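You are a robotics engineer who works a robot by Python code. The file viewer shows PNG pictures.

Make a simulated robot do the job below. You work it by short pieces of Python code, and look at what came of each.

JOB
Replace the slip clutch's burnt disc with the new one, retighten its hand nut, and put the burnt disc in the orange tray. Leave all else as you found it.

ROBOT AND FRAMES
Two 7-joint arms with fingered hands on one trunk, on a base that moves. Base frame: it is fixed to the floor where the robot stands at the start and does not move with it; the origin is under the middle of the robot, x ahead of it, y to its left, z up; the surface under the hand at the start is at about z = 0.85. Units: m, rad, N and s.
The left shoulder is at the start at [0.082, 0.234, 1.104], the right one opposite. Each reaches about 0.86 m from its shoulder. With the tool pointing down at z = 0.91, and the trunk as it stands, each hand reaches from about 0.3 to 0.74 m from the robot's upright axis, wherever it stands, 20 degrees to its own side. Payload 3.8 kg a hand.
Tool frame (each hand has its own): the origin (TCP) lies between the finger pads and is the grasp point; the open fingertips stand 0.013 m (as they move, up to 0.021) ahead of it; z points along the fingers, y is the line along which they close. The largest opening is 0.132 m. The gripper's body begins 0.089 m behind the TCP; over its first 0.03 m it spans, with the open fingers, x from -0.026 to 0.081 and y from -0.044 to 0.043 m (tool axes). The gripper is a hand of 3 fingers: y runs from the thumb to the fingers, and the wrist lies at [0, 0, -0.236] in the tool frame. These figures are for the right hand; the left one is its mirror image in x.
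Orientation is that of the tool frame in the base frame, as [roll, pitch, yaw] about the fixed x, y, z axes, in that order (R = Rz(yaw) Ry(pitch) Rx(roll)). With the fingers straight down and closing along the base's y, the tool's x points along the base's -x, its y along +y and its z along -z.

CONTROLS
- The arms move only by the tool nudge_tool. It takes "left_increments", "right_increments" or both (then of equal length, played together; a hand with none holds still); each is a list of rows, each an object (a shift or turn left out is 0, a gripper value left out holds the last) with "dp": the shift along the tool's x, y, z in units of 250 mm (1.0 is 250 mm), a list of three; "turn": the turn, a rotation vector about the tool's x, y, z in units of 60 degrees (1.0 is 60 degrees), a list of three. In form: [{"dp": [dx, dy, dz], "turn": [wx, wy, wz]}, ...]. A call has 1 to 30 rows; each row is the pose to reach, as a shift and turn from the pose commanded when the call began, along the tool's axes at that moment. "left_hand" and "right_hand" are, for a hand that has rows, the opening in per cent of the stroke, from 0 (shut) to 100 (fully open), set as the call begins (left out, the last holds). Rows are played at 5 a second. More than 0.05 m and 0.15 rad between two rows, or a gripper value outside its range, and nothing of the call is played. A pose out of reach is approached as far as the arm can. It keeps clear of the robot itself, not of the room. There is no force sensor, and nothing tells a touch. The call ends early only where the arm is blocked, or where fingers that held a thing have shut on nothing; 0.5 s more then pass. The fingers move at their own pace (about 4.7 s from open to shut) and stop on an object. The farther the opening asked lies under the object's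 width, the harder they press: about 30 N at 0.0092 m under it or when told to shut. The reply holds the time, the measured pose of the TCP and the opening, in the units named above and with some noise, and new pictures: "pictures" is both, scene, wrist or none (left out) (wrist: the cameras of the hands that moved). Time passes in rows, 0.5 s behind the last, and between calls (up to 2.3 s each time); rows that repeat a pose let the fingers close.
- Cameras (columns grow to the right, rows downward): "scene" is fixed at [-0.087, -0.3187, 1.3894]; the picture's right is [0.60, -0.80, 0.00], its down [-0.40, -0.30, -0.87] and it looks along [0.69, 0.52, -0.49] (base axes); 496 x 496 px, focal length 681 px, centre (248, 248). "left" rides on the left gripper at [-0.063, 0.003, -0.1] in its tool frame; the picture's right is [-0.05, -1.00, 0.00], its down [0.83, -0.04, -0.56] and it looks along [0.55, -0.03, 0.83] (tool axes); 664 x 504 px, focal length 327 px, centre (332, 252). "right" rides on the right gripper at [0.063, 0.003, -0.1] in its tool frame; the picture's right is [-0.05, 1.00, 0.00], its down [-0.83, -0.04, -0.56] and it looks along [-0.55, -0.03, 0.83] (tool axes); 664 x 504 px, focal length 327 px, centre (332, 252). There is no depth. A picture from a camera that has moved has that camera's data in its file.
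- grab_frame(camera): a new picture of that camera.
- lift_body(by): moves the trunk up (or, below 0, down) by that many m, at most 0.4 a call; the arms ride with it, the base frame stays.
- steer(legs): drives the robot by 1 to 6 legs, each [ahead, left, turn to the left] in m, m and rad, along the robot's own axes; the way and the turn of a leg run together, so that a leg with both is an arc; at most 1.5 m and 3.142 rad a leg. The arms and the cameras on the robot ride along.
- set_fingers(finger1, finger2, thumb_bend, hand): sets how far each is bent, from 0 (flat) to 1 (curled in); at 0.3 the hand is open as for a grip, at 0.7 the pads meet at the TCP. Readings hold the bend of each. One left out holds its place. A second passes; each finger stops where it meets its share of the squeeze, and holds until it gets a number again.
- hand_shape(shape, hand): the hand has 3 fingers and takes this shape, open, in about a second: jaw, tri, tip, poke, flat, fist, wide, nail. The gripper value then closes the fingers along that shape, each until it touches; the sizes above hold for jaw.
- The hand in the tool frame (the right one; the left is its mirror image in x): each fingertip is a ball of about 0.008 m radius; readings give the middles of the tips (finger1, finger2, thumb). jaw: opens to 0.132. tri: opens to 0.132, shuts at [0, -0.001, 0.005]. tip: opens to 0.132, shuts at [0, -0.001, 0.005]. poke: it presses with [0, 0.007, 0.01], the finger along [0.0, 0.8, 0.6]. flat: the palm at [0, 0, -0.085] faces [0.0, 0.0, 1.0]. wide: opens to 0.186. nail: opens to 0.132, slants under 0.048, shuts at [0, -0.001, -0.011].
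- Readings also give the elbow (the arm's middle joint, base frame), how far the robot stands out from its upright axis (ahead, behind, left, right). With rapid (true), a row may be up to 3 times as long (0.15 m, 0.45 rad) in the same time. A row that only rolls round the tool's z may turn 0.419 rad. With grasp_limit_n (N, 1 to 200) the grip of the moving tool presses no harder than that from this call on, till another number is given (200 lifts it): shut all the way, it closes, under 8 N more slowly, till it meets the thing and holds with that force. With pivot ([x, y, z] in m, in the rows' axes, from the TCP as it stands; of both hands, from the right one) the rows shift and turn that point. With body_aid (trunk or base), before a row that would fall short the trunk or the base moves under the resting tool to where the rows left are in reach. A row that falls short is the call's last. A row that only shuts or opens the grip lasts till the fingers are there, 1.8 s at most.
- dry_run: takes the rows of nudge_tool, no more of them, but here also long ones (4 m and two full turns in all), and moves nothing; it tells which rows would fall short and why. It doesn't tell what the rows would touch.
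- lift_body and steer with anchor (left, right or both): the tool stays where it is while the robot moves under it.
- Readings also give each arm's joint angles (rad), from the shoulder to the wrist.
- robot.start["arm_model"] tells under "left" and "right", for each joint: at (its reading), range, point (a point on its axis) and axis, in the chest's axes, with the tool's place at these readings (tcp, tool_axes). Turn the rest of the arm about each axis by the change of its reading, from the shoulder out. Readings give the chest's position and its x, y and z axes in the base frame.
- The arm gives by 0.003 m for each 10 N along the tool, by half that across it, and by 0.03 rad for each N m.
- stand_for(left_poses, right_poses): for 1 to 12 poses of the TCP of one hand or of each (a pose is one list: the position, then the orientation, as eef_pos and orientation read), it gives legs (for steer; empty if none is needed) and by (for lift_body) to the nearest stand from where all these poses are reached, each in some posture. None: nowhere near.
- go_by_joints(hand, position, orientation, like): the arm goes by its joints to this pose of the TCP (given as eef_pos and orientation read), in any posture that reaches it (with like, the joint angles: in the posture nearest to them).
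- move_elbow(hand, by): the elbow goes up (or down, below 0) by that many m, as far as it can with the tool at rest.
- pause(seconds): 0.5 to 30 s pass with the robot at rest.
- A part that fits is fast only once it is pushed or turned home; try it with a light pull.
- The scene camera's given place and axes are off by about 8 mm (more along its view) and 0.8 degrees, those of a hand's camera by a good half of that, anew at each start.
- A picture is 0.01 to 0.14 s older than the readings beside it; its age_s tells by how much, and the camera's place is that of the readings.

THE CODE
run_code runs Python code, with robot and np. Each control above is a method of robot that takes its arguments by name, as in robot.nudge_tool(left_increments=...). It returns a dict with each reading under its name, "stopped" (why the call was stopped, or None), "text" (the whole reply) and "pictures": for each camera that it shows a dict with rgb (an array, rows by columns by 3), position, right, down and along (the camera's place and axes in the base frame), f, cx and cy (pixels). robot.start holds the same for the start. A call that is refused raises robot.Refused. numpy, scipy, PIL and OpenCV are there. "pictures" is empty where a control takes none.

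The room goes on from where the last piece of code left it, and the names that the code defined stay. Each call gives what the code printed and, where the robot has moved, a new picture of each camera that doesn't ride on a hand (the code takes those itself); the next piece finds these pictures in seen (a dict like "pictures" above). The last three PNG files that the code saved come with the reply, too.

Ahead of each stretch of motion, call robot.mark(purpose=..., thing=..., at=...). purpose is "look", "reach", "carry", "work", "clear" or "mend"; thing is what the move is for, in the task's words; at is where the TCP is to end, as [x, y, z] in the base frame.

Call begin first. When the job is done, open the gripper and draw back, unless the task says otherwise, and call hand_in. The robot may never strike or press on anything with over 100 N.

Request:
begin()

```text
The code runs in /workdir/runs/start0.
clock: 0.0
left_eef_pos: [0.4675, 0.1945, 1.0764]
left_orientation: [-3.141, -0.001, -3.141]
left_width: 0.1319
left_shape: jaw
left_bend: [0.3, 0.3, 0.3]
left_fingertips: [[-0.0129, 0.0742, 0.0051], [0.012, 0.0741, 0.0049], [0.0004, -0.075, 0.0042]]
left_joint angles: [2.075, 1.216, -1.002, 1.761, -1.22, 1.941, -0.45]
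left_elbow: [0.3225, 0.4303, 1.1955]
right_eef_pos: [0.4206, -0.128, 0.9845]
right_orientation: [-3.14, -0.001, 3.141]
right_width: 0.132
right_shape: jaw
right_bend: [0.3, 0.3, 0.3]
right_fingertips: [[0.0122, 0.0734, 0.0049], [-0.012, 0.0737, 0.0057], [0.0, -0.0752, 0.0037]]
right_joint angles: [1.833, 1.051, -0.878, 2.042, 1.792, -1.871, -0.124]
right_elbow: [0.3556, -0.4057, 1.1283]
trunk travel left (down, up): [-0.393, 0.088]
robot x, y, heading: [-0.0025, -0.0043, 0.001]
stands out: [0.556, 0.28, 0.5, 0.475]
chest position: [0.0351, -0.0001, 1.0948]
chest axes: [[0.9087, 0.0, -0.4174], [0.0, 1.0, 0.0], [0.4174, 0.0, 0.9087]]
at 0 s; pictures: scene
```

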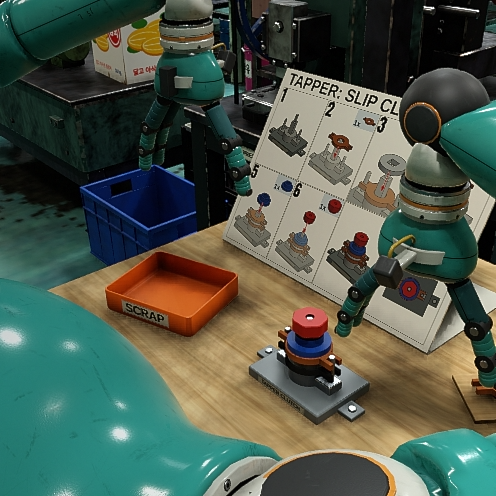

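```python
from PIL import Image
import cv2
print(robot.start.keys())
def save(p,name,scale=1,crop=None):
    im=Image.fromarray(p['rgb'].astype(np.uint8))
    if crop: im=im.crop(crop)
    if scale!=1: im=im.resize((int(im.width*scale),int(im.height*scale)),Image.LANCZOS)
    im.save(name)
P0={}
for c in ['scene','left','right']:
    r=robot.grab_frame(camera=c)
    p=r['pictures'][c];P0[c]=p
    print(c,{k:v for k,v in p.items() if k!='rgb'})
    save(p,c+'0.png',2)
print(r['text'])
print(robot.start['arm_model'])
```

```text
dict_keys(['stopped', 'text', 'clock', 'left_eef_pos', 'left_orientation', 'left_width', 'left_shape', 'left_bend', 'left_fingertips', 'left_joint angles', 'left_elbow', 'right_eef_pos', 'right_orientation', 'right_width', 'right_shape', 'right_bend', 'right_fingertips', 'right_joint angles', 'right_elbow', 'trunk travel left (down, up)', 'robot x, y, heading', 'stands out', 'chest position', 'chest axes', 'pictures', 'arm_model'])
scene {'position': array([-0.087 , -0.3187,  1.3894]), 'right': array([ 0.601 , -0.7993,  0.    ]), 'down': array([-0.3954, -0.2973, -0.869 ]), 'along': array([ 0.6946,  0.5223, -0.4948]), 'f': 681.4, 'cx': 248.0, 'cy': 248.0, 'age_s': 0.027}
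left {'position': array([0.5313, 0.199 , 1.1786]), 'right': array([ 0.0511, -0.9987,  0.0017]), 'down': array([-0.8299, -0.0414,  0.5564]), 'along': array([-0.5556, -0.0298, -0.8309]), 'f': 327.2, 'cx': 332.0, 'cy': 252.0, 'age_s': 0.039}
right {'position': array([ 0.3571, -0.1248,  1.0862]), 'right': array([ 5.360e-02,  9.985e-01, -6.000e-04]), 'down': array([ 0.8306, -0.0442,  0.5551]), 'along': array([ 0.5543, -0.0303, -0.8318]), 'f': 327.2, 'cx': 332.0, 'cy': 252.0, 'age_s': 0.019}
taken
{'left': {'at': [2.07555, 1.21615, -1.00182, 1.76121, -1.21929, 1.9415, -0.45029], 'range': [[-1.15192, 2.96706], [-0.40143, 2.56563], [-2.56563, 2.56563], [0.03491, 2.51327], [-2.86234, 2.86234], [-2.00713, 2.00713], [-3.00197, 3.00197]], 'point': [[0.02, 0.1739, 0.0], [0.0379, 0.234, 0.0289], [0.0894, 0.2988, 0.0788], [0.2193, 0.4288, 0.2132], [0.2573, 0.3643, 0.2791], [0.3014, 0.1946, 0.38], [0.3243, 0.1945, 0.3301]], 'axis': [[0.0, -0.9553, -0.2955], [-0.4836, -0.2587, 0.8362], [-0.533, -0.6708, -0.5157], [0.7815, -0.1566, -0.604], [-0.2176, 0.8388, -0.499], [0.8181, 0.4356, 0.3755], [-0.4173, 0.0004, 0.9088]], 'slides': [False, False, False, False, False, False, False], 'tcp': [0.4, 0.1945, 0.1653], 'tool_axes': [[-0.9088, -0.0004, -0.4173], [-0.0002, 1.0, -0.0005], [0.4173, -0.0004, -0.9088]]}, 'right': {'at': [1.83294, 1.05069, -0.8786, 2.04151, 1.7928, -1.87152, -0.12462], 'range': [[-1.15192, 2.96706], [-0.40143, 2.56563], [-2.56563, 2.56563], [0.03491, 2.51327], [-2.86234, 2.86234], [-2.00713, 2.00713], [-3.00197, 3.00197]], 'point': [[0.02, -0.1739, 0.0], [0.0397, -0.2353, 0.0245], [0.108, -0.2929, 0.0615], [0.2775, -0.4049, 0.1642], [0.2992, -0.3201, 0.2121], [0.2961, -0.1284, 0.2766], [0.319, -0.1284, 0.2267]], 'axis': [[0.0, -0.9553, 0.2955], [0.2591, -0.2854, -0.9227],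 [0.7063, -0.5957, 0.3826], [-0.62, -0.2595, 0.7405], [-0.0156, 0.9477, 0.3189], [0.9017, -0.1244, 0.414], [0.4172, 0.0002, -0.9088]], 'slides': [False, False, False, False, False, False, False], 'tcp': [0.3947, -0.1283, 0.0618], 'tool_axes': [[-0.9088, 0.0002, -0.4172], [0.0001, 1.0, 0.0003], [0.4172, 0.0002, -0.9088]]}}
at 0 s; pictures: scene0.png, left0.png, right0.png
```

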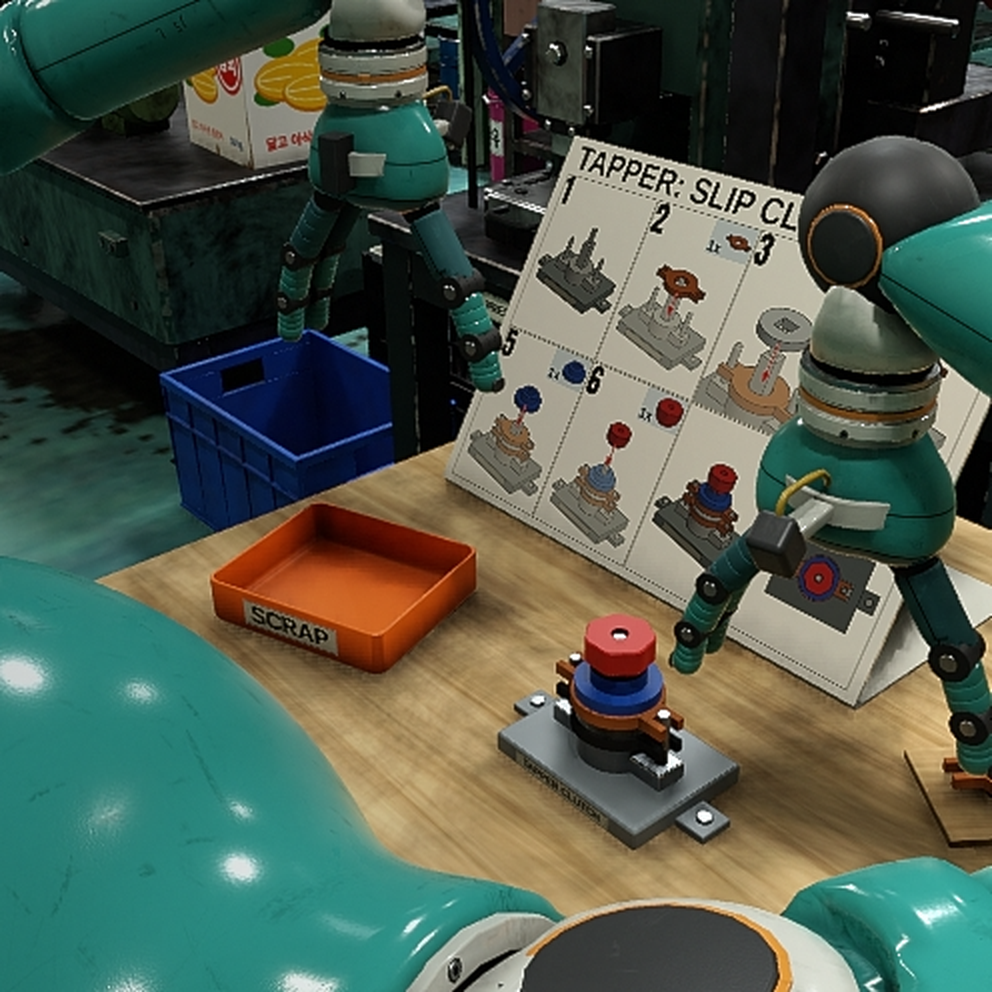

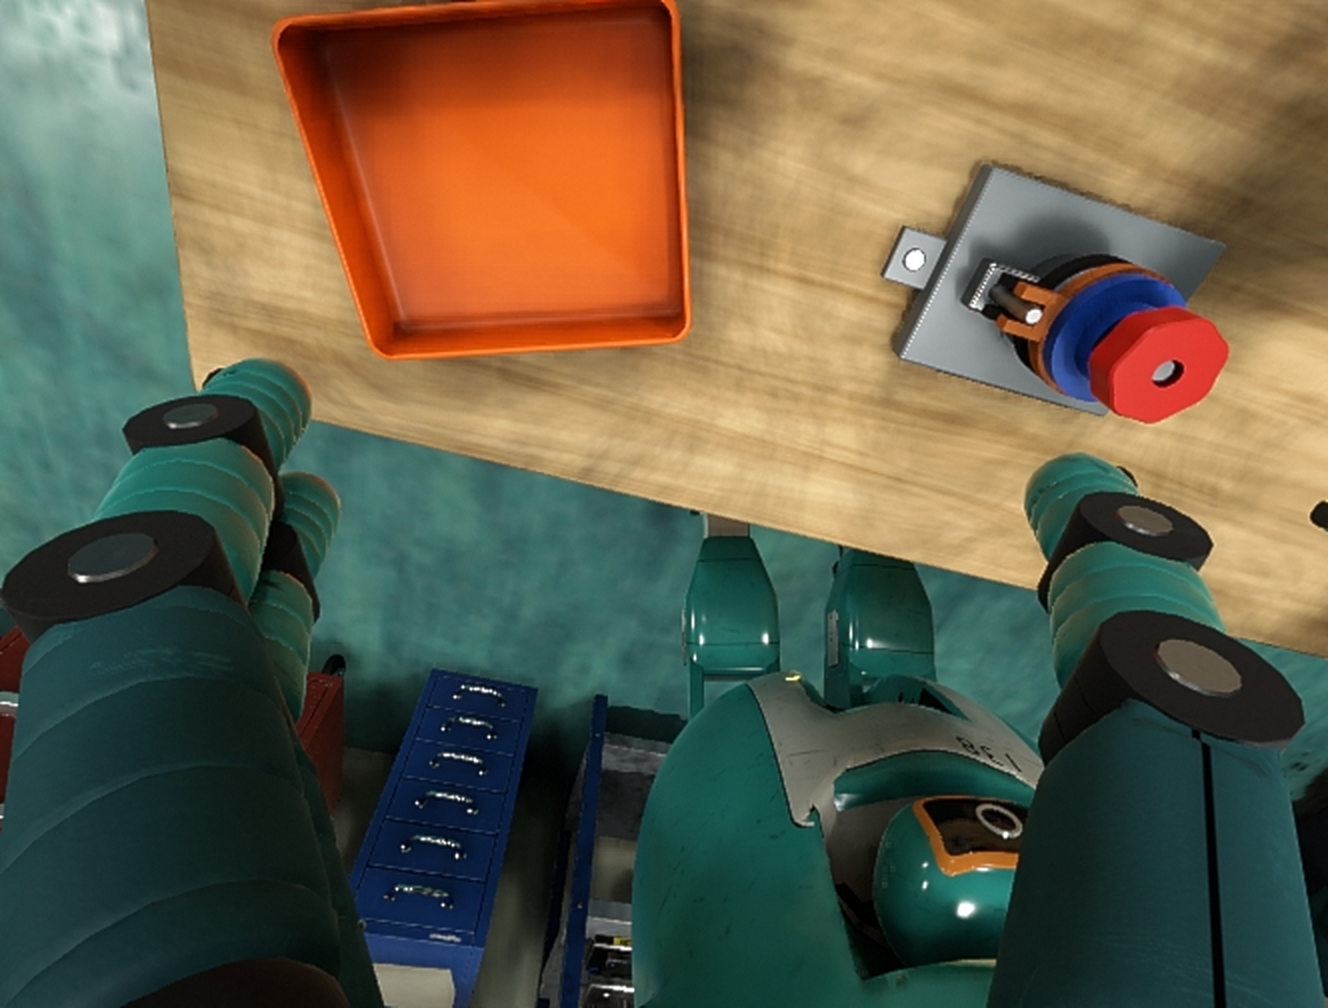

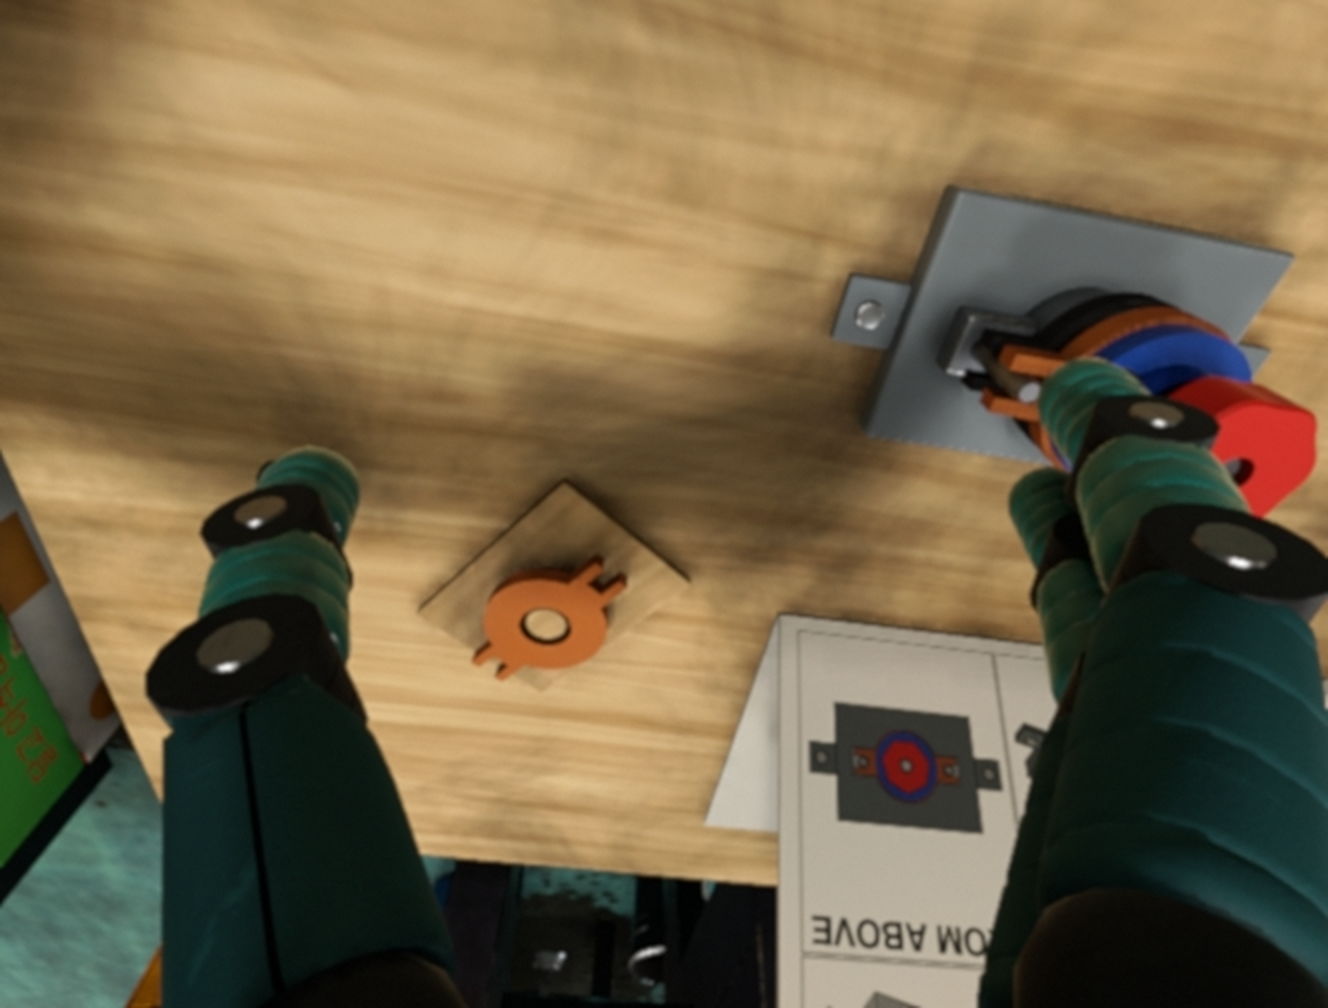

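```python
def avg(c,n=8):
    acc=0
    for i in range(n):
        p=robot.grab_frame(camera=c)['pictures'][c]
        acc=acc+p['rgb'].astype(float)
    p=dict(p);p['rgb']=acc/n
    return p
for c in ['scene','left','right']: P0[c]=avg(c)
save(P0['scene'],'a.png',5,(220,60,440,300))
save(P0['scene'],'b.png',8,(240,295,380,430))
save(P0['left'],'c.png',6,(430,70,630,220))
print(robot.grab_frame(camera='scene'))
```

```text
{'stopped': None, 'text': 'taken', 'taken': '', 'pictures': {'scene': {'position': array([-0.087 , -0.3187,  1.3894]), 'right': array([ 0.601 , -0.7993,  0.    ]), 'down': array([-0.3954, -0.2973, -0.869 ]), 'along': array([ 0.6946,  0.5223, -0.4948]), 'f': 681.4, 'cx': 248.0, 'cy': 248.0, 'age_s': 0.027, 'rgb': array([[[  1,   5,   1],
        [ 27,  33,  24],
        [  7,  14,   4],
        ...,
        [ 20,   4,   3],
        [ 22,   4,   3],
        [ 23,   5,   4]],

       [[  0,   1,   0],
        [ 10,  15,   9],
        [ 42,  49,  43],
        ...,
        [ 15,   2,   2],
        [ 21,   5,   4],
        [ 22,   4,   2]],

       [[  0,   0,   0],
        [ 62,  68,  65],
        [218, 232, 228],
        ...,
        [ 14,   6,   6],
        [ 17,   2,   2],
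        [ 21,   3,   2]],

       ...,

       [[ 33, 117, 106],
        [ 33, 117, 107],
        [ 33, 116, 107],
        ...,
        [ 53, 166, 153],
        [ 50, 163, 151],
        [ 54, 166, 155]],

       [[ 33, 116, 106],
        [ 33, 117, 107],
        [ 33, 117, 107],
        ...,
        [ 54, 167, 155],
        [ 52, 165, 153],
        [ 53, 166, 154]],

       [[ 34, 117, 107],
        [ 34, 117, 108],
        [ 33, 116, 107],
        ...,
        [ 53, 167, 155],
        [ 55, 169, 156],
        [ 54, 167, 155]]], shape=(496, 496, 3), dtype=uint8)}}}
at 0 s; pictures: a.png, b.png, c.png
```

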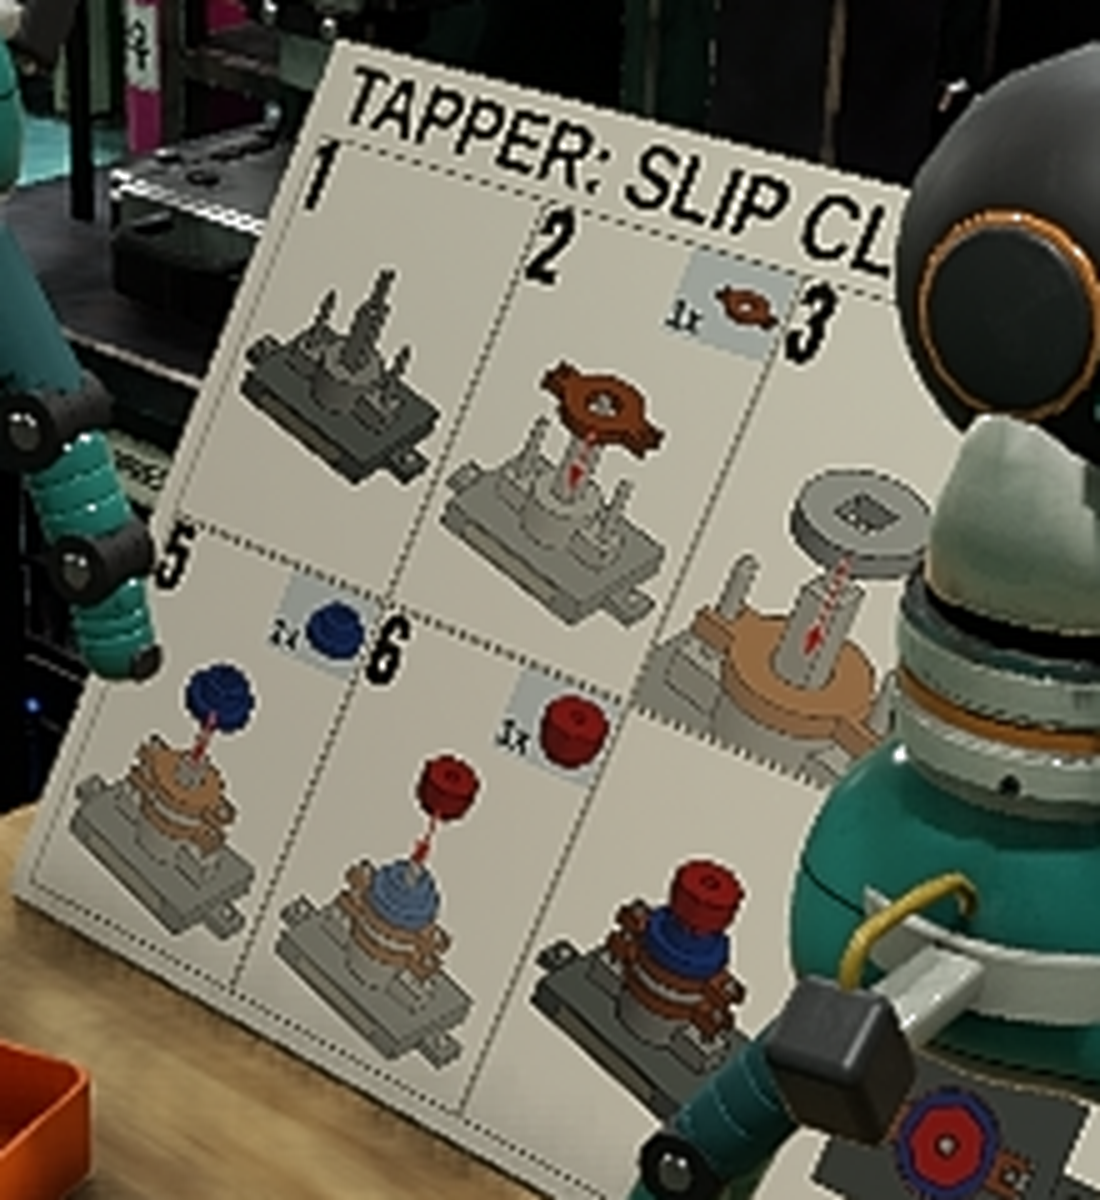

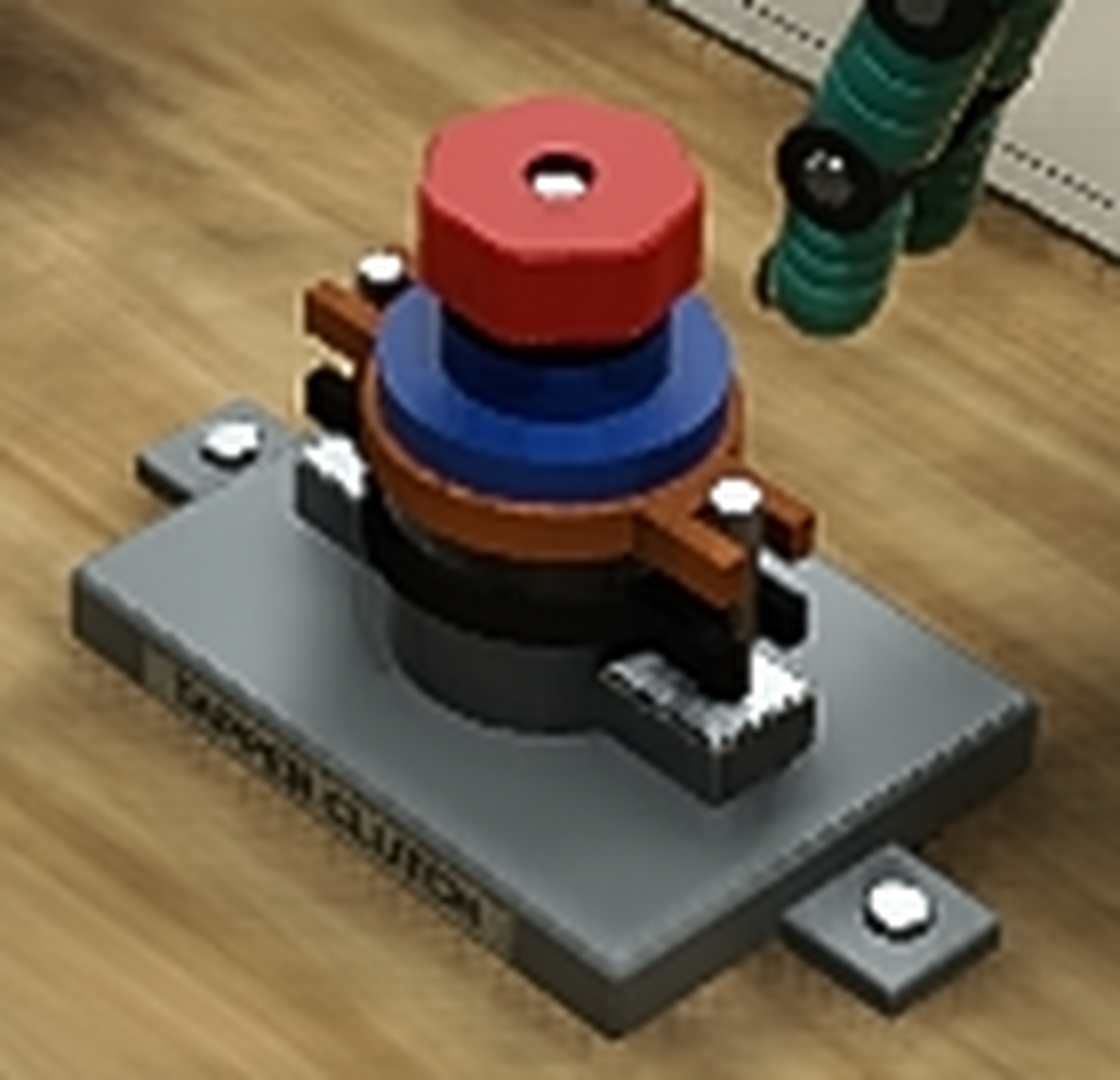

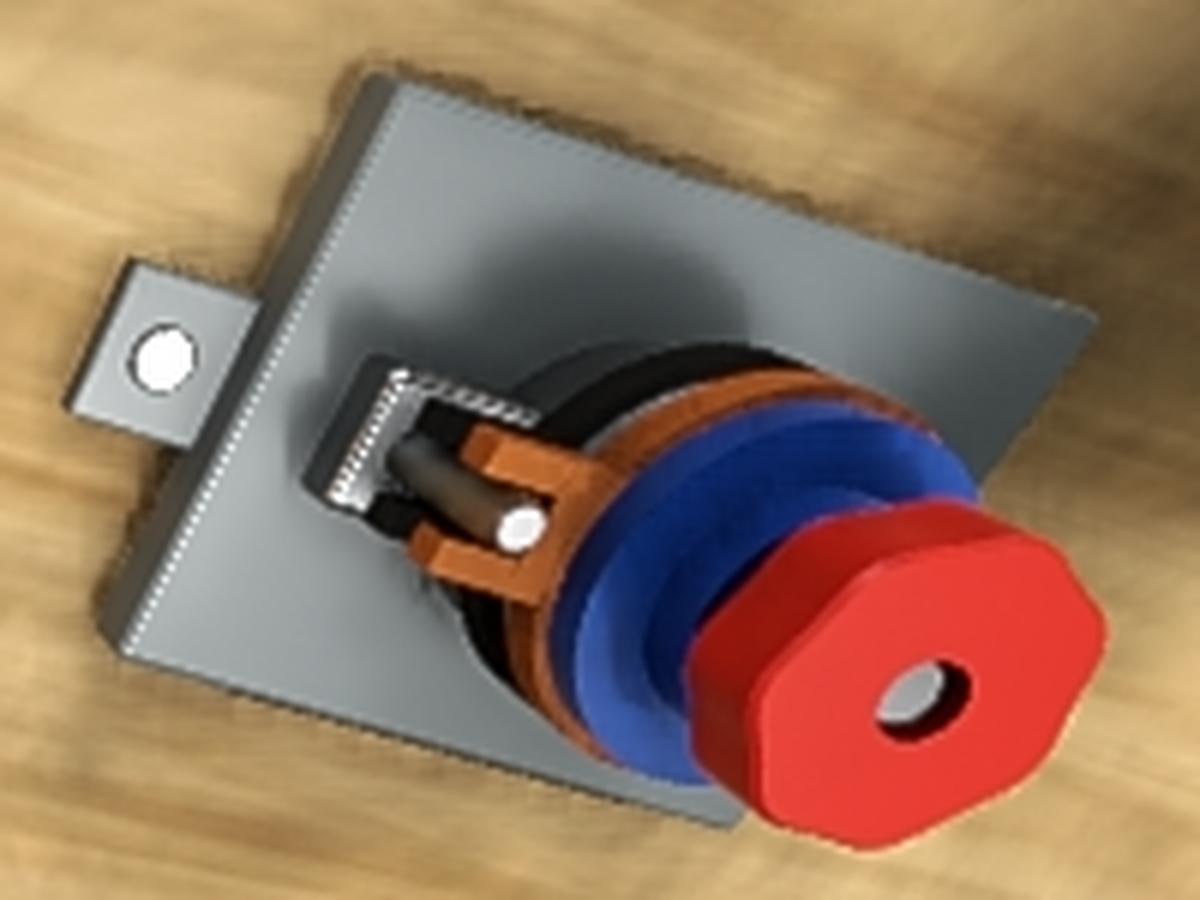

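```python
from scipy.spatial.transform import Rotation as Rot
from scipy.optimize import least_squares
np.set_printoptions(precision=4,suppress=True,linewidth=160)
def camR(p): return np.array([p['right'],p['down'],p['along']]).T
def ray(p,u,v):
    d=camR(p)@np.array([(u-p['cx'])/p['f'],(v-p['cy'])/p['f'],1]);return d/np.linalg.norm(d)
def proj(p,X):
    X=np.atleast_2d(X);c=(X-p['position'])@camR(p)
    return np.c_[p['cx']+p['f']*c[:,0]/c[:,2],p['cy']+p['f']*c[:,1]/c[:,2]]
def onz(p,u,v,z):
    d=ray(p,u,v);return p['position']+d*(z-p['position'][2])/d[2]
def tri(obs):
    A=np.zeros((3,3));b=np.zeros(3)
    for p,u,v in obs:
        d=ray(p,u,v);M=np.eye(3)-np.outer(d,d);A+=M;b+=M@p['position']
    X=np.linalg.solve(A,b)
    return X,[np.round(proj(p,X)[0]-[u,v],1) for p,u,v in obs]
S=lambda x,y:(P0['scene'],240+x/8,295+y/8)
L=lambda x,y:(P0['left'],430+x/6,70+y/6)
for n,o in dict(nut=[S(560,175),L(924,700)],lpin=[S(381,267),L(521,527)],lbolt=[S(231,440),L(165,358)],nl=[S(75,570),L(125,655)],nr=[S(620,975),L(735,825)],fr=[S(1040,705),L(1098,318)]).items(): print(n,*tri(o))
save(P0['right'],'a.png',5,(405,80,664,270))
save(P0['right'],'b.png',8,(200,230,355,355))
save(P0['scene'],'c.png',10,(430,350,496,440))
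```

```text
nut [0.4472 0.0012 0.9474] [array([-3.2,  1.1]), array([ 5.9, -2.3])]
lpin [0.4562 0.0373 0.9105] [array([-4.,  1.]), array([ 6.1, -3.2])]
lbolt [0.4651 0.0712 0.8572] [array([-4.7,  0.8]), array([ 6. , -3.8])]
nl [0.419  0.0676 0.8639] [array([-5.3,  0.5]), array([ 5.9, -3.5])]
nr [ 0.3932 -0.0456  0.8665] [array([-4.3,  1.1]), array([ 5.1, -2.1])]
fr [ 0.4782 -0.0653  0.8647] [array([-2.9,  1.3]), array([ 5.1, -2.3])]
at 0 s; pictures: a.png, b.png, c.png
```

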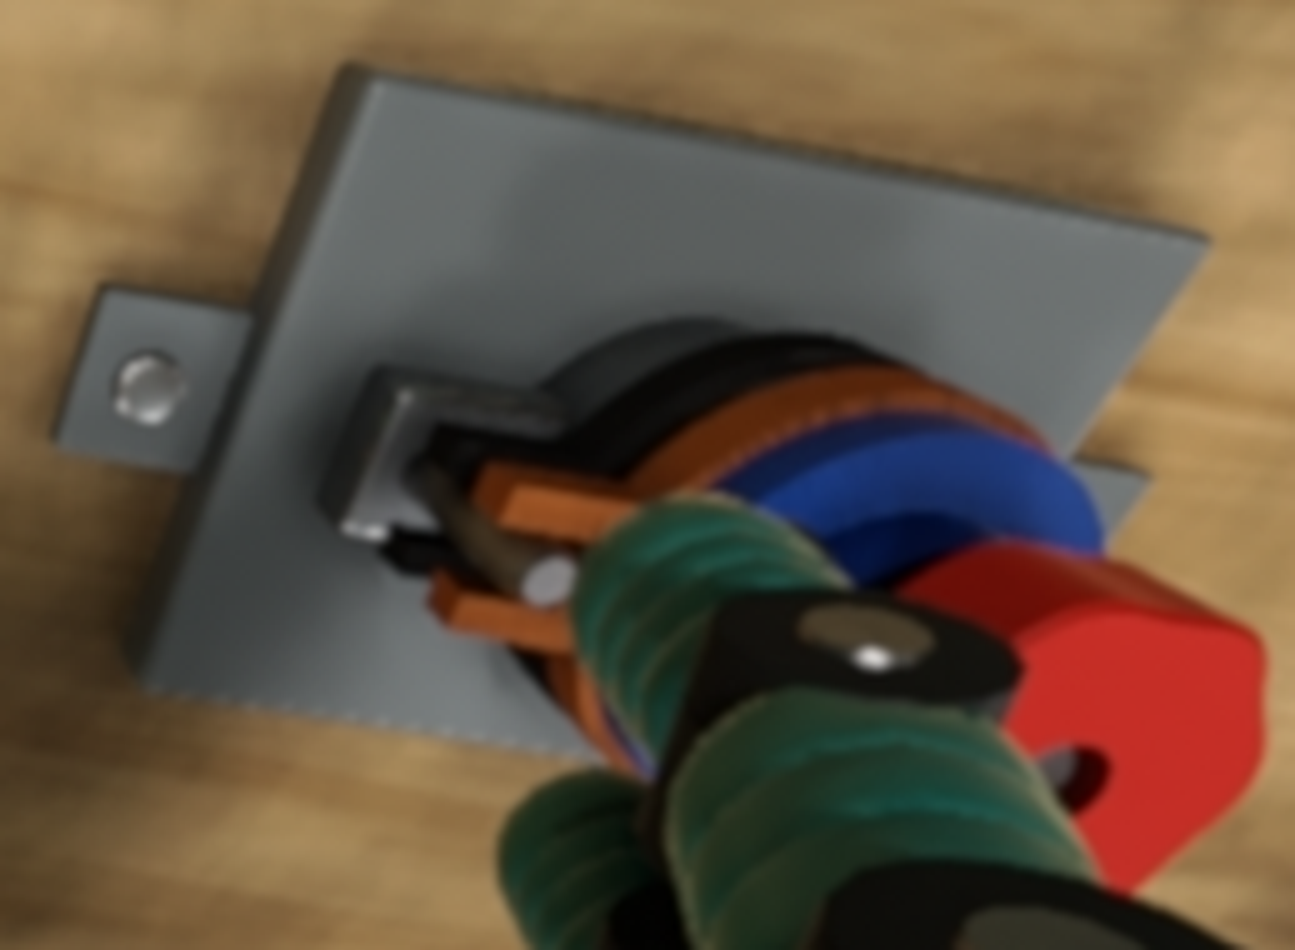

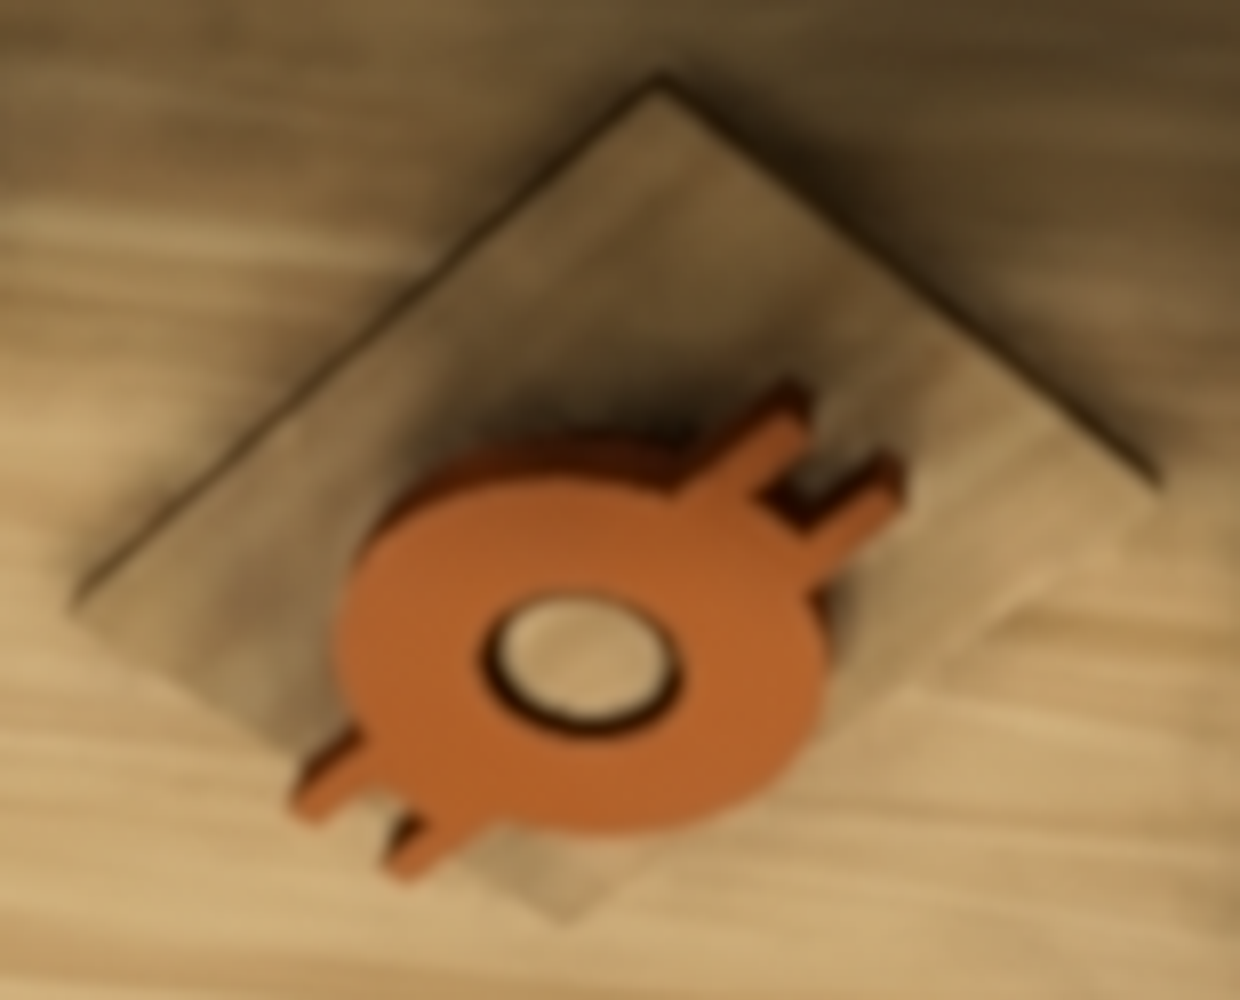

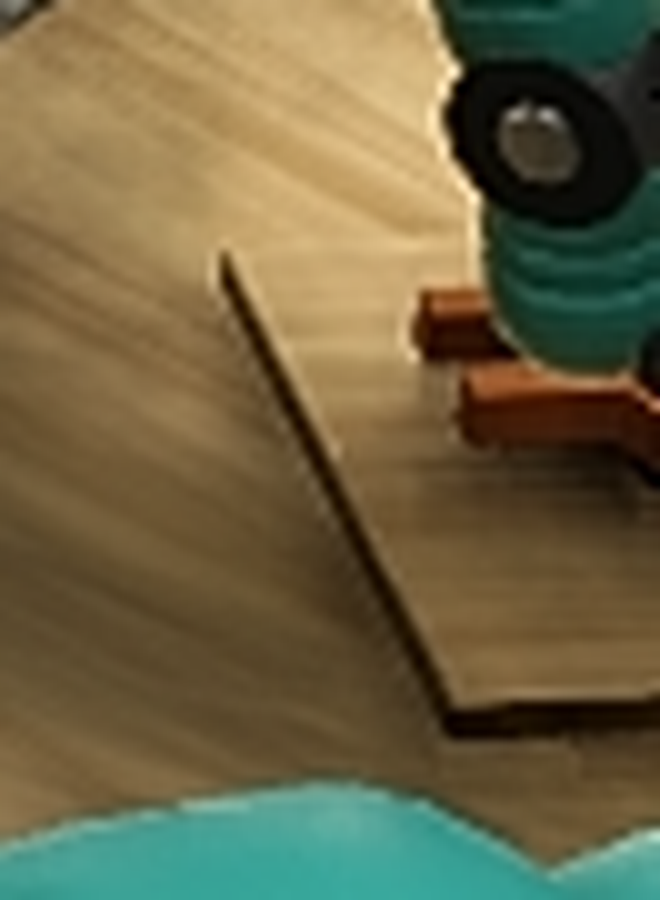

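```python
for c in P0: P0[c]['cam']=c
Rr=lambda x,y:(P0['right'],405+x/5,80+y/5)
Rb=lambda x,y:(P0['right'],200+x/8,230+y/8)
Sb=lambda x,y:(P0['scene'],430+x/10,350+y/10)
OBS=dict(nut=[S(560,175),L(924,700),Rr(1068,780)],lpin=[S(381,267),L(521,527)],rpin=[S(736,496),Rr(550,581)],
 lbolt=[S(231,440),L(165,358)],rbolt=[S(897,903),Rr(150,391)],
 nl=[S(75,570),L(125,655),Rr(1210,243)],nr=[S(620,975),L(735,825),Rr(378,82)],fr=[S(1040,705),L(1098,318),Rr(145,688)],
 rtn=[S(893,990),Rr(105,290)],rtf=[S(1000,925),Rr(55,442)],ltn=[S(137,458),L(70,410),Rr(1152,480)],ltf=[S(240,398),L(135,260)],
 bn=[Sb(450,705),Rb(660,90)],bl=[Sb(228,250),Rb(1160,492)])
CAL={c:np.zeros(6) for c in P0}
def cor(p,cal=None):
    k=(cal or CAL)[p['cam']];R=camR(p)
    U,_,Vt=np.linalg.svd(R);R=U@Vt
    q=dict(p);q['position']=p['position']+R@k[:3];R2=R@Rot.from_rotvec(k[3:]).as_matrix()
    q['right'],q['down'],q['along']=R2.T;return q
SIG=dict(scene=np.array([.005,.005,.008,.008,.008,.008]),left=np.array([.003,.003,.004,.005,.005,.005]),right=np.array([.003,.003,.004,.005,.005,.005]))
def bundle(OBS,extra=None):
    names=list(OBS);X0=np.array([tri(OBS[n])[0] for n in names])
    cams=['scene','left','right']
    def f(x):
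        cal={c:x[6*i:6*i+6] for i,c in enumerate(cams)};X=dict(zip(names,x[18:].reshape(-1,3)))
        r=[cal[c]/SIG[c] for c in cams];cache={}
        for n in names:
            for p,u,v in OBS[n]:
                if id(p) not in cache: cache[id(p)]=cor(p,cal)
                r.append((proj(cache[id(p)],X[n])[0]-[u,v])/0.6)
        if extra: r.append(extra(X,cal))
        return np.concatenate(r)
    s=least_squares(f,np.r_[np.zeros(18),X0.ravel()],x_scale=0.003,loss='soft_l1',f_scale=2)
    for i,c in enumerate(cams): CAL[c]=s.x[6*i:6*i+6]
    return dict(zip(names,s.x[18:].reshape(-1,3))),s
def ex(X,cal):
    z=lambda a,b:(X[a][2]-X[b][2])/0.0003
    return np.array([z('nl','nr'),z('nr','fr'),z('lpin','rpin'),z('lbolt','rbolt'),z('rtn','ltn'),z('rtf','ltf'),z('rtn','rtf'),z('bn','bl')])
X,s=bundle(OBS,ex)
print(CAL,s.cost)
for n in X: print(n,X[n],tri([(cor(p),u,v) for p,u,v in OBS[n]])[1])
```

```text
{'scene': array([-0.0028, -0.0009, -0.004 ,  0.0074, -0.0113,  0.0114]), 'left': array([ 0.0006, -0.0019,  0.0054,  0.0037, -0.0011,  0.0008]), 'right': array([ 0.    ,  0.0021, -0.0033, -0.0001,  0.0009, -0.0013])} 9.146051273201206
nut [0.4477 0.0123 0.951 ] [array([-0.2, -0.1]), array([0. , 0.1]), array([-0.9,  0.1])]
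lpin [0.4558 0.0472 0.9152] [array([-0.1,  0. ]), array([ 0.1, -0.1])]
rpin [ 0.4405 -0.0234  0.9151] [array([0.1, 0.1]), array([0.4, 0. ])]
lbolt [0.4636 0.0801 0.8635] [array([-0.1,  0. ]), array([ 0.1, -0.1])]
rbolt [ 0.4332 -0.0566  0.8635] [array([0.3, 0.1]), array([ 0.5, -0.1])]
nl [0.4188 0.0766 0.8688] [array([-0. , -0.1]), array([ 0. , -0.1]), array([-0. , -0.3])]
nr [ 0.3939 -0.0351  0.8688] [array([-0. , -0.2]), array([-0. , -0.1]), array([-0.2, -0.3])]
fr [ 0.4772 -0.0539  0.8687] [array([-0.3, -0.3]), array([-0.1, -0.1]), array([-0.7, -0.2])]
rtn [ 0.4199 -0.0635  0.8606] [array([0.3, 0.1]), array([ 0.5, -0.2])]
rtf [ 0.4408 -0.0686  0.8606] [array([0.2, 0. ]), array([ 0.2, -0.1])]
ltn [0.4547 0.0917 0.8606] [array([-0. , -0.2]), array([ 0.1, -0.2]), array([-0.1, -0.4])]
ltf [0.4766 0.0873 0.8606] [array([ 0.1, -0. ]), array([-0.1,  0.1])]
bn [ 0.4962 -0.1728  0.8623] [array([ 0., -0.]), array([ 0., -0.])]
bl [ 0.5532 -0.1234  0.8623] [array([-0.4,  0.2]), array([-0.3,  0.5])]
at 0 s; pictures: none, as the robot has not moved
```

```python
from PIL import ImageDraw
def circ(c,r,z,n=72):
    a=np.linspace(0,2*np.pi,n+1);return np.c_[c[0]+r*np.cos(a),c[1]+r*np.sin(a),np.full(n+1,z)]
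def overlay(p,name,scale,crop,curves=(),pts=(),gamma=1):
    rgb=255*(np.clip(p['rgb'],0,255)/255.)**gamma
    im=Image.fromarray(rgb.astype(np.uint8)).crop(crop);im=im.resize((int(im.width*scale),int(im.height*scale)),Image.BICUBIC)
    d=ImageDraw.Draw(im);q=cor(p)
    cols=['yellow','cyan','lime','magenta','white']
    for i,C in enumerate(curves):
        uv=(proj(q,C)-crop[:2])*scale
        d.line([tuple(x) for x in uv],fill=cols[i%5],width=1)
    for Pt in pts:
        u,v=(proj(q,Pt)[0]-crop[:2])*scale
        d.line([(u-6,v),(u+6,v)],fill='lime');d.line([(u,v-6),(u,v+6)],fill='lime')
    im.save(name)
C=(X['lpin'][:2]+X['rpin'][:2])/2;print(C,(X['nl']+X['fr'])/2,(X['lbolt']+X['rbolt'])/2)
d=X['lbolt']-X['rbolt'];print(np.degrees(np.arctan2(d[1],d[0])),np.linalg.norm(X['lpin']-X['rpin']))
def fitcirc(obs,c=None,z0=0.9,r0=0.027):
    def f(x):
        return [np.linalg.norm(onz(cor(p),u,v,x[1])[:2]-c)-x[0] for p,u,v in obs]
    s=least_squares(f,[r0,z0],x_scale=.001);return s.x,np.round(s.fun*1000,1)
print('blue top',fitcirc([S(378,355),S(733,355),S(560,465),S(440,437),S(680,435),L(575,660),L(880,420),L(670,780),L(690,480),Rr(950,430)],C))
print('orange top',fitcirc([S(362,390),S(745,395),S(540,515),S(440,487),S(600,513),L(535,640),L(820,390),Rr(880,398)],C))
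print('orange bot',fitcirc([S(540,563),S(440,538),S(600,561),L(508,620),L(790,368),Rr(860,365),Rr(700,420)],C))
print('black bot',fitcirc([S(540,648),S(440,620),L(720,343),L(600,378),L(470,630),Rr(800,335),Rr(640,390)],C))
print('hub bot',fitcirc([S(540,735),S(440,708),S(392,640),L(620,343),L(540,372),Rr(700,318),Rr(580,355)],C))
print('blue neck bot',fitcirc([S(560,422),S(442,350),S(668,350),S(480,402),L(645,640),L(665,565)],C))
for o in [L(865,563),L(1035,535),L(1105,635),L(1045,765),L(875,850),L(765,815),L(757,700),S(420,195),S(500,252),S(635,252),S(703,195),S(670,120),S(550,92),S(440,130),Rr(1035,635),Rr(1130,600),Rr(1258,640),Rr(1262,760)]:
    q=onz(cor(o[0]),o[1],o[2],0.951)[:2]-C;print(np.linalg.norm(q).round(4),np.degrees(np.arctan2(q[1],q[0])).round())
```

```text
[0.4481 0.0119] [0.448  0.0114 0.8688] [0.4484 0.0118 0.8635]
77.44217474570378 0.07219097454432119
blue top (array([0.0252, 0.9196]), array([ 0. ,  0.2,  0.3,  0.6, -0.3,  0.3, -0.5,  0.4, -0.9, -0. ]))
orange top (array([0.027 , 0.9121]), array([ 0.4,  0.4,  0.3, -0. ,  0.1,  0.2, -0.8, -0.5]))
orange bot (array([0.027 , 0.9033]), array([-0. ,  0.2, -0.1, -0.1, -0.1,  0.2,  0.1]))
black bot (array([0.0263, 0.8878]), array([ 0.4,  0.1,  0.3,  0.1,  0.4, -0.1, -1.2]))
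hub bot (array([0.0224, 0.8682]), array([-0.2,  0.5,  0.2, -0.3, -0.6,  0.3, -0. ]))
blue neck bot (array([0.0164, 0.9196]), array([-0.5, -0.3, -0.2, -0.5,  0.1,  1.4]))
0.0219 44.0
0.0201 -8.0
0.0192 -63.0
0.02 -113.0
0.0203 -172.0
0.0206 141.0
0.0204 94.0
0.0207 141.0
0.0211 -171.0
0.0209 -119.0
0.0201 -70.0
0.0208 -15.0
0.0201 37.0
0.0196 93.0
0.0193 -151.0
0.0202 -174.0
0.0192 143.0
0.0186 96.0
at 0 s; pictures: none, as the robot has not moved
```

```python
T=lambda *o:tri([(cor(p),u,v) for p,u,v in o])
print(T(Sb(422,290),Rb(905,500)),T(Sb(475,398),Rb(785,415)))
Z=lambda o,z:onz(cor(o[0]),o[1],o[2],z)
for z in [0.885]:
    for n,o in dict(p1o=Rb(908,500),p1i=Rb(878,478),p2i=Rb(815,440),p2o=Rb(785,415),q1o=Rb(288,805),q1i=Rb(315,828),q2i=Rb(382,865),q2o=Rb(408,885),l=Rb(335,640),r=Rb(830,665),n=Rb(560,477),f=Rb(620,838),hl=Rb(477,660),hr=Rb(686,670),s1=Rb(752,497),s2=Rb(805,535)).items(): print(n,Z(o,z))
S2=lambda x,y:(P0['scene'],x/2,y/2);L2=lambda x,y:(P0['left'],x/2,y/2);R2=lambda x,y:(P0['right'],x/2,y/2)
print('tray',T(S2(212,580),L2(380,355)),T(S2(380,637),L2(688,337)),T(S2(475,550),L2(675,0)),T(S2(316,503),L2(275,25)))
print('sheet',Z(S2(446,480),.856),Z(S2(855,708),.856),Z(R2(780,615),.856))
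a=Z(S2(446,480),.856);b=Z(S2(855,708),.856);e=(a-b)/np.linalg.norm(a-b)
q=cor(P0['scene']);dd=ray(q,575/2,136/2);t=(a-q['position'])@e/(dd@e);print('sheet top',q['position']+t*dd)
print('table edge',Z(L2(320,420),.856),Z(L2(1030,590),.856),Z(R2(0,440),.856),Z(R2(160,820),.856))
overlay(P0['scene'],'a.png',10,(265,300,355,400),[circ(C,.027,.9115),circ(C,.027,.8875),circ(C,.025,.9195),circ(C,.0205,.951),circ(C,.0205,.936)],gamma=.6)
overlay(P0['scene'],'b.png',10,(265,300,355,400),[],gamma=.5)
```

```text
(array([ 0.5373, -0.1504,  0.8806]), [array([-0.4,  0.3]), array([-0.3,  0.6])]) (array([ 0.526 , -0.1617,  0.8789]), [array([ 0., -0.]), array([ 0., -0.])])
p1o [ 0.5329 -0.1493  0.885 ]
p1i [ 0.5298 -0.1521  0.885 ]
p2i [ 0.5245 -0.158   0.885 ]
p2o [ 0.5212 -0.1607  0.885 ]
q1o [ 0.5741 -0.2225  0.885 ]
q1i [ 0.5779 -0.2203  0.885 ]
q2i [ 0.5844 -0.2139  0.885 ]
q2o [ 0.5878 -0.2115  0.885 ]
l [ 0.5493 -0.2121  0.885 ]
r [ 0.5557 -0.1596  0.885 ]
n [ 0.528  -0.1845  0.885 ]
f [ 0.5813 -0.1861  0.885 ]
hl [ 0.553  -0.1974  0.885 ]
hr [ 0.5556 -0.1752  0.885 ]
s1 [ 0.5317 -0.1652  0.885 ]
s2 [ 0.5371 -0.1603  0.885 ]
tray (array([0.4154, 0.3214, 0.8871]), [array([-0.2, -0.1]), array([ 0.3, -0.2])]) (array([0.4312, 0.1818, 0.8879]), [array([-0.5, -0.1]), array([ 0.5, -0.4])]) (array([0.5496, 0.1955, 0.8894]), [array([ 0.3, -0. ]), array([-0.6,  0.5])]) (array([0.5356, 0.3365, 0.8871]), [array([0.6, 0.2]), array([-1. ,  0.7])])
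sheet [0.6649 0.3174 0.856 ] [ 0.5817 -0.0798  0.856 ] [ 0.5806 -0.0802  0.856 ]
sheet top [0.8046 0.2881 1.1133]
table edge [0.3645 0.3741 0.856 ] [ 0.2652 -0.049   0.856 ] [ 0.4682 -0.3993  0.856 ] [ 0.7376 -0.4653  0.856 ]
at 0 s; pictures: a.png, b.png
```

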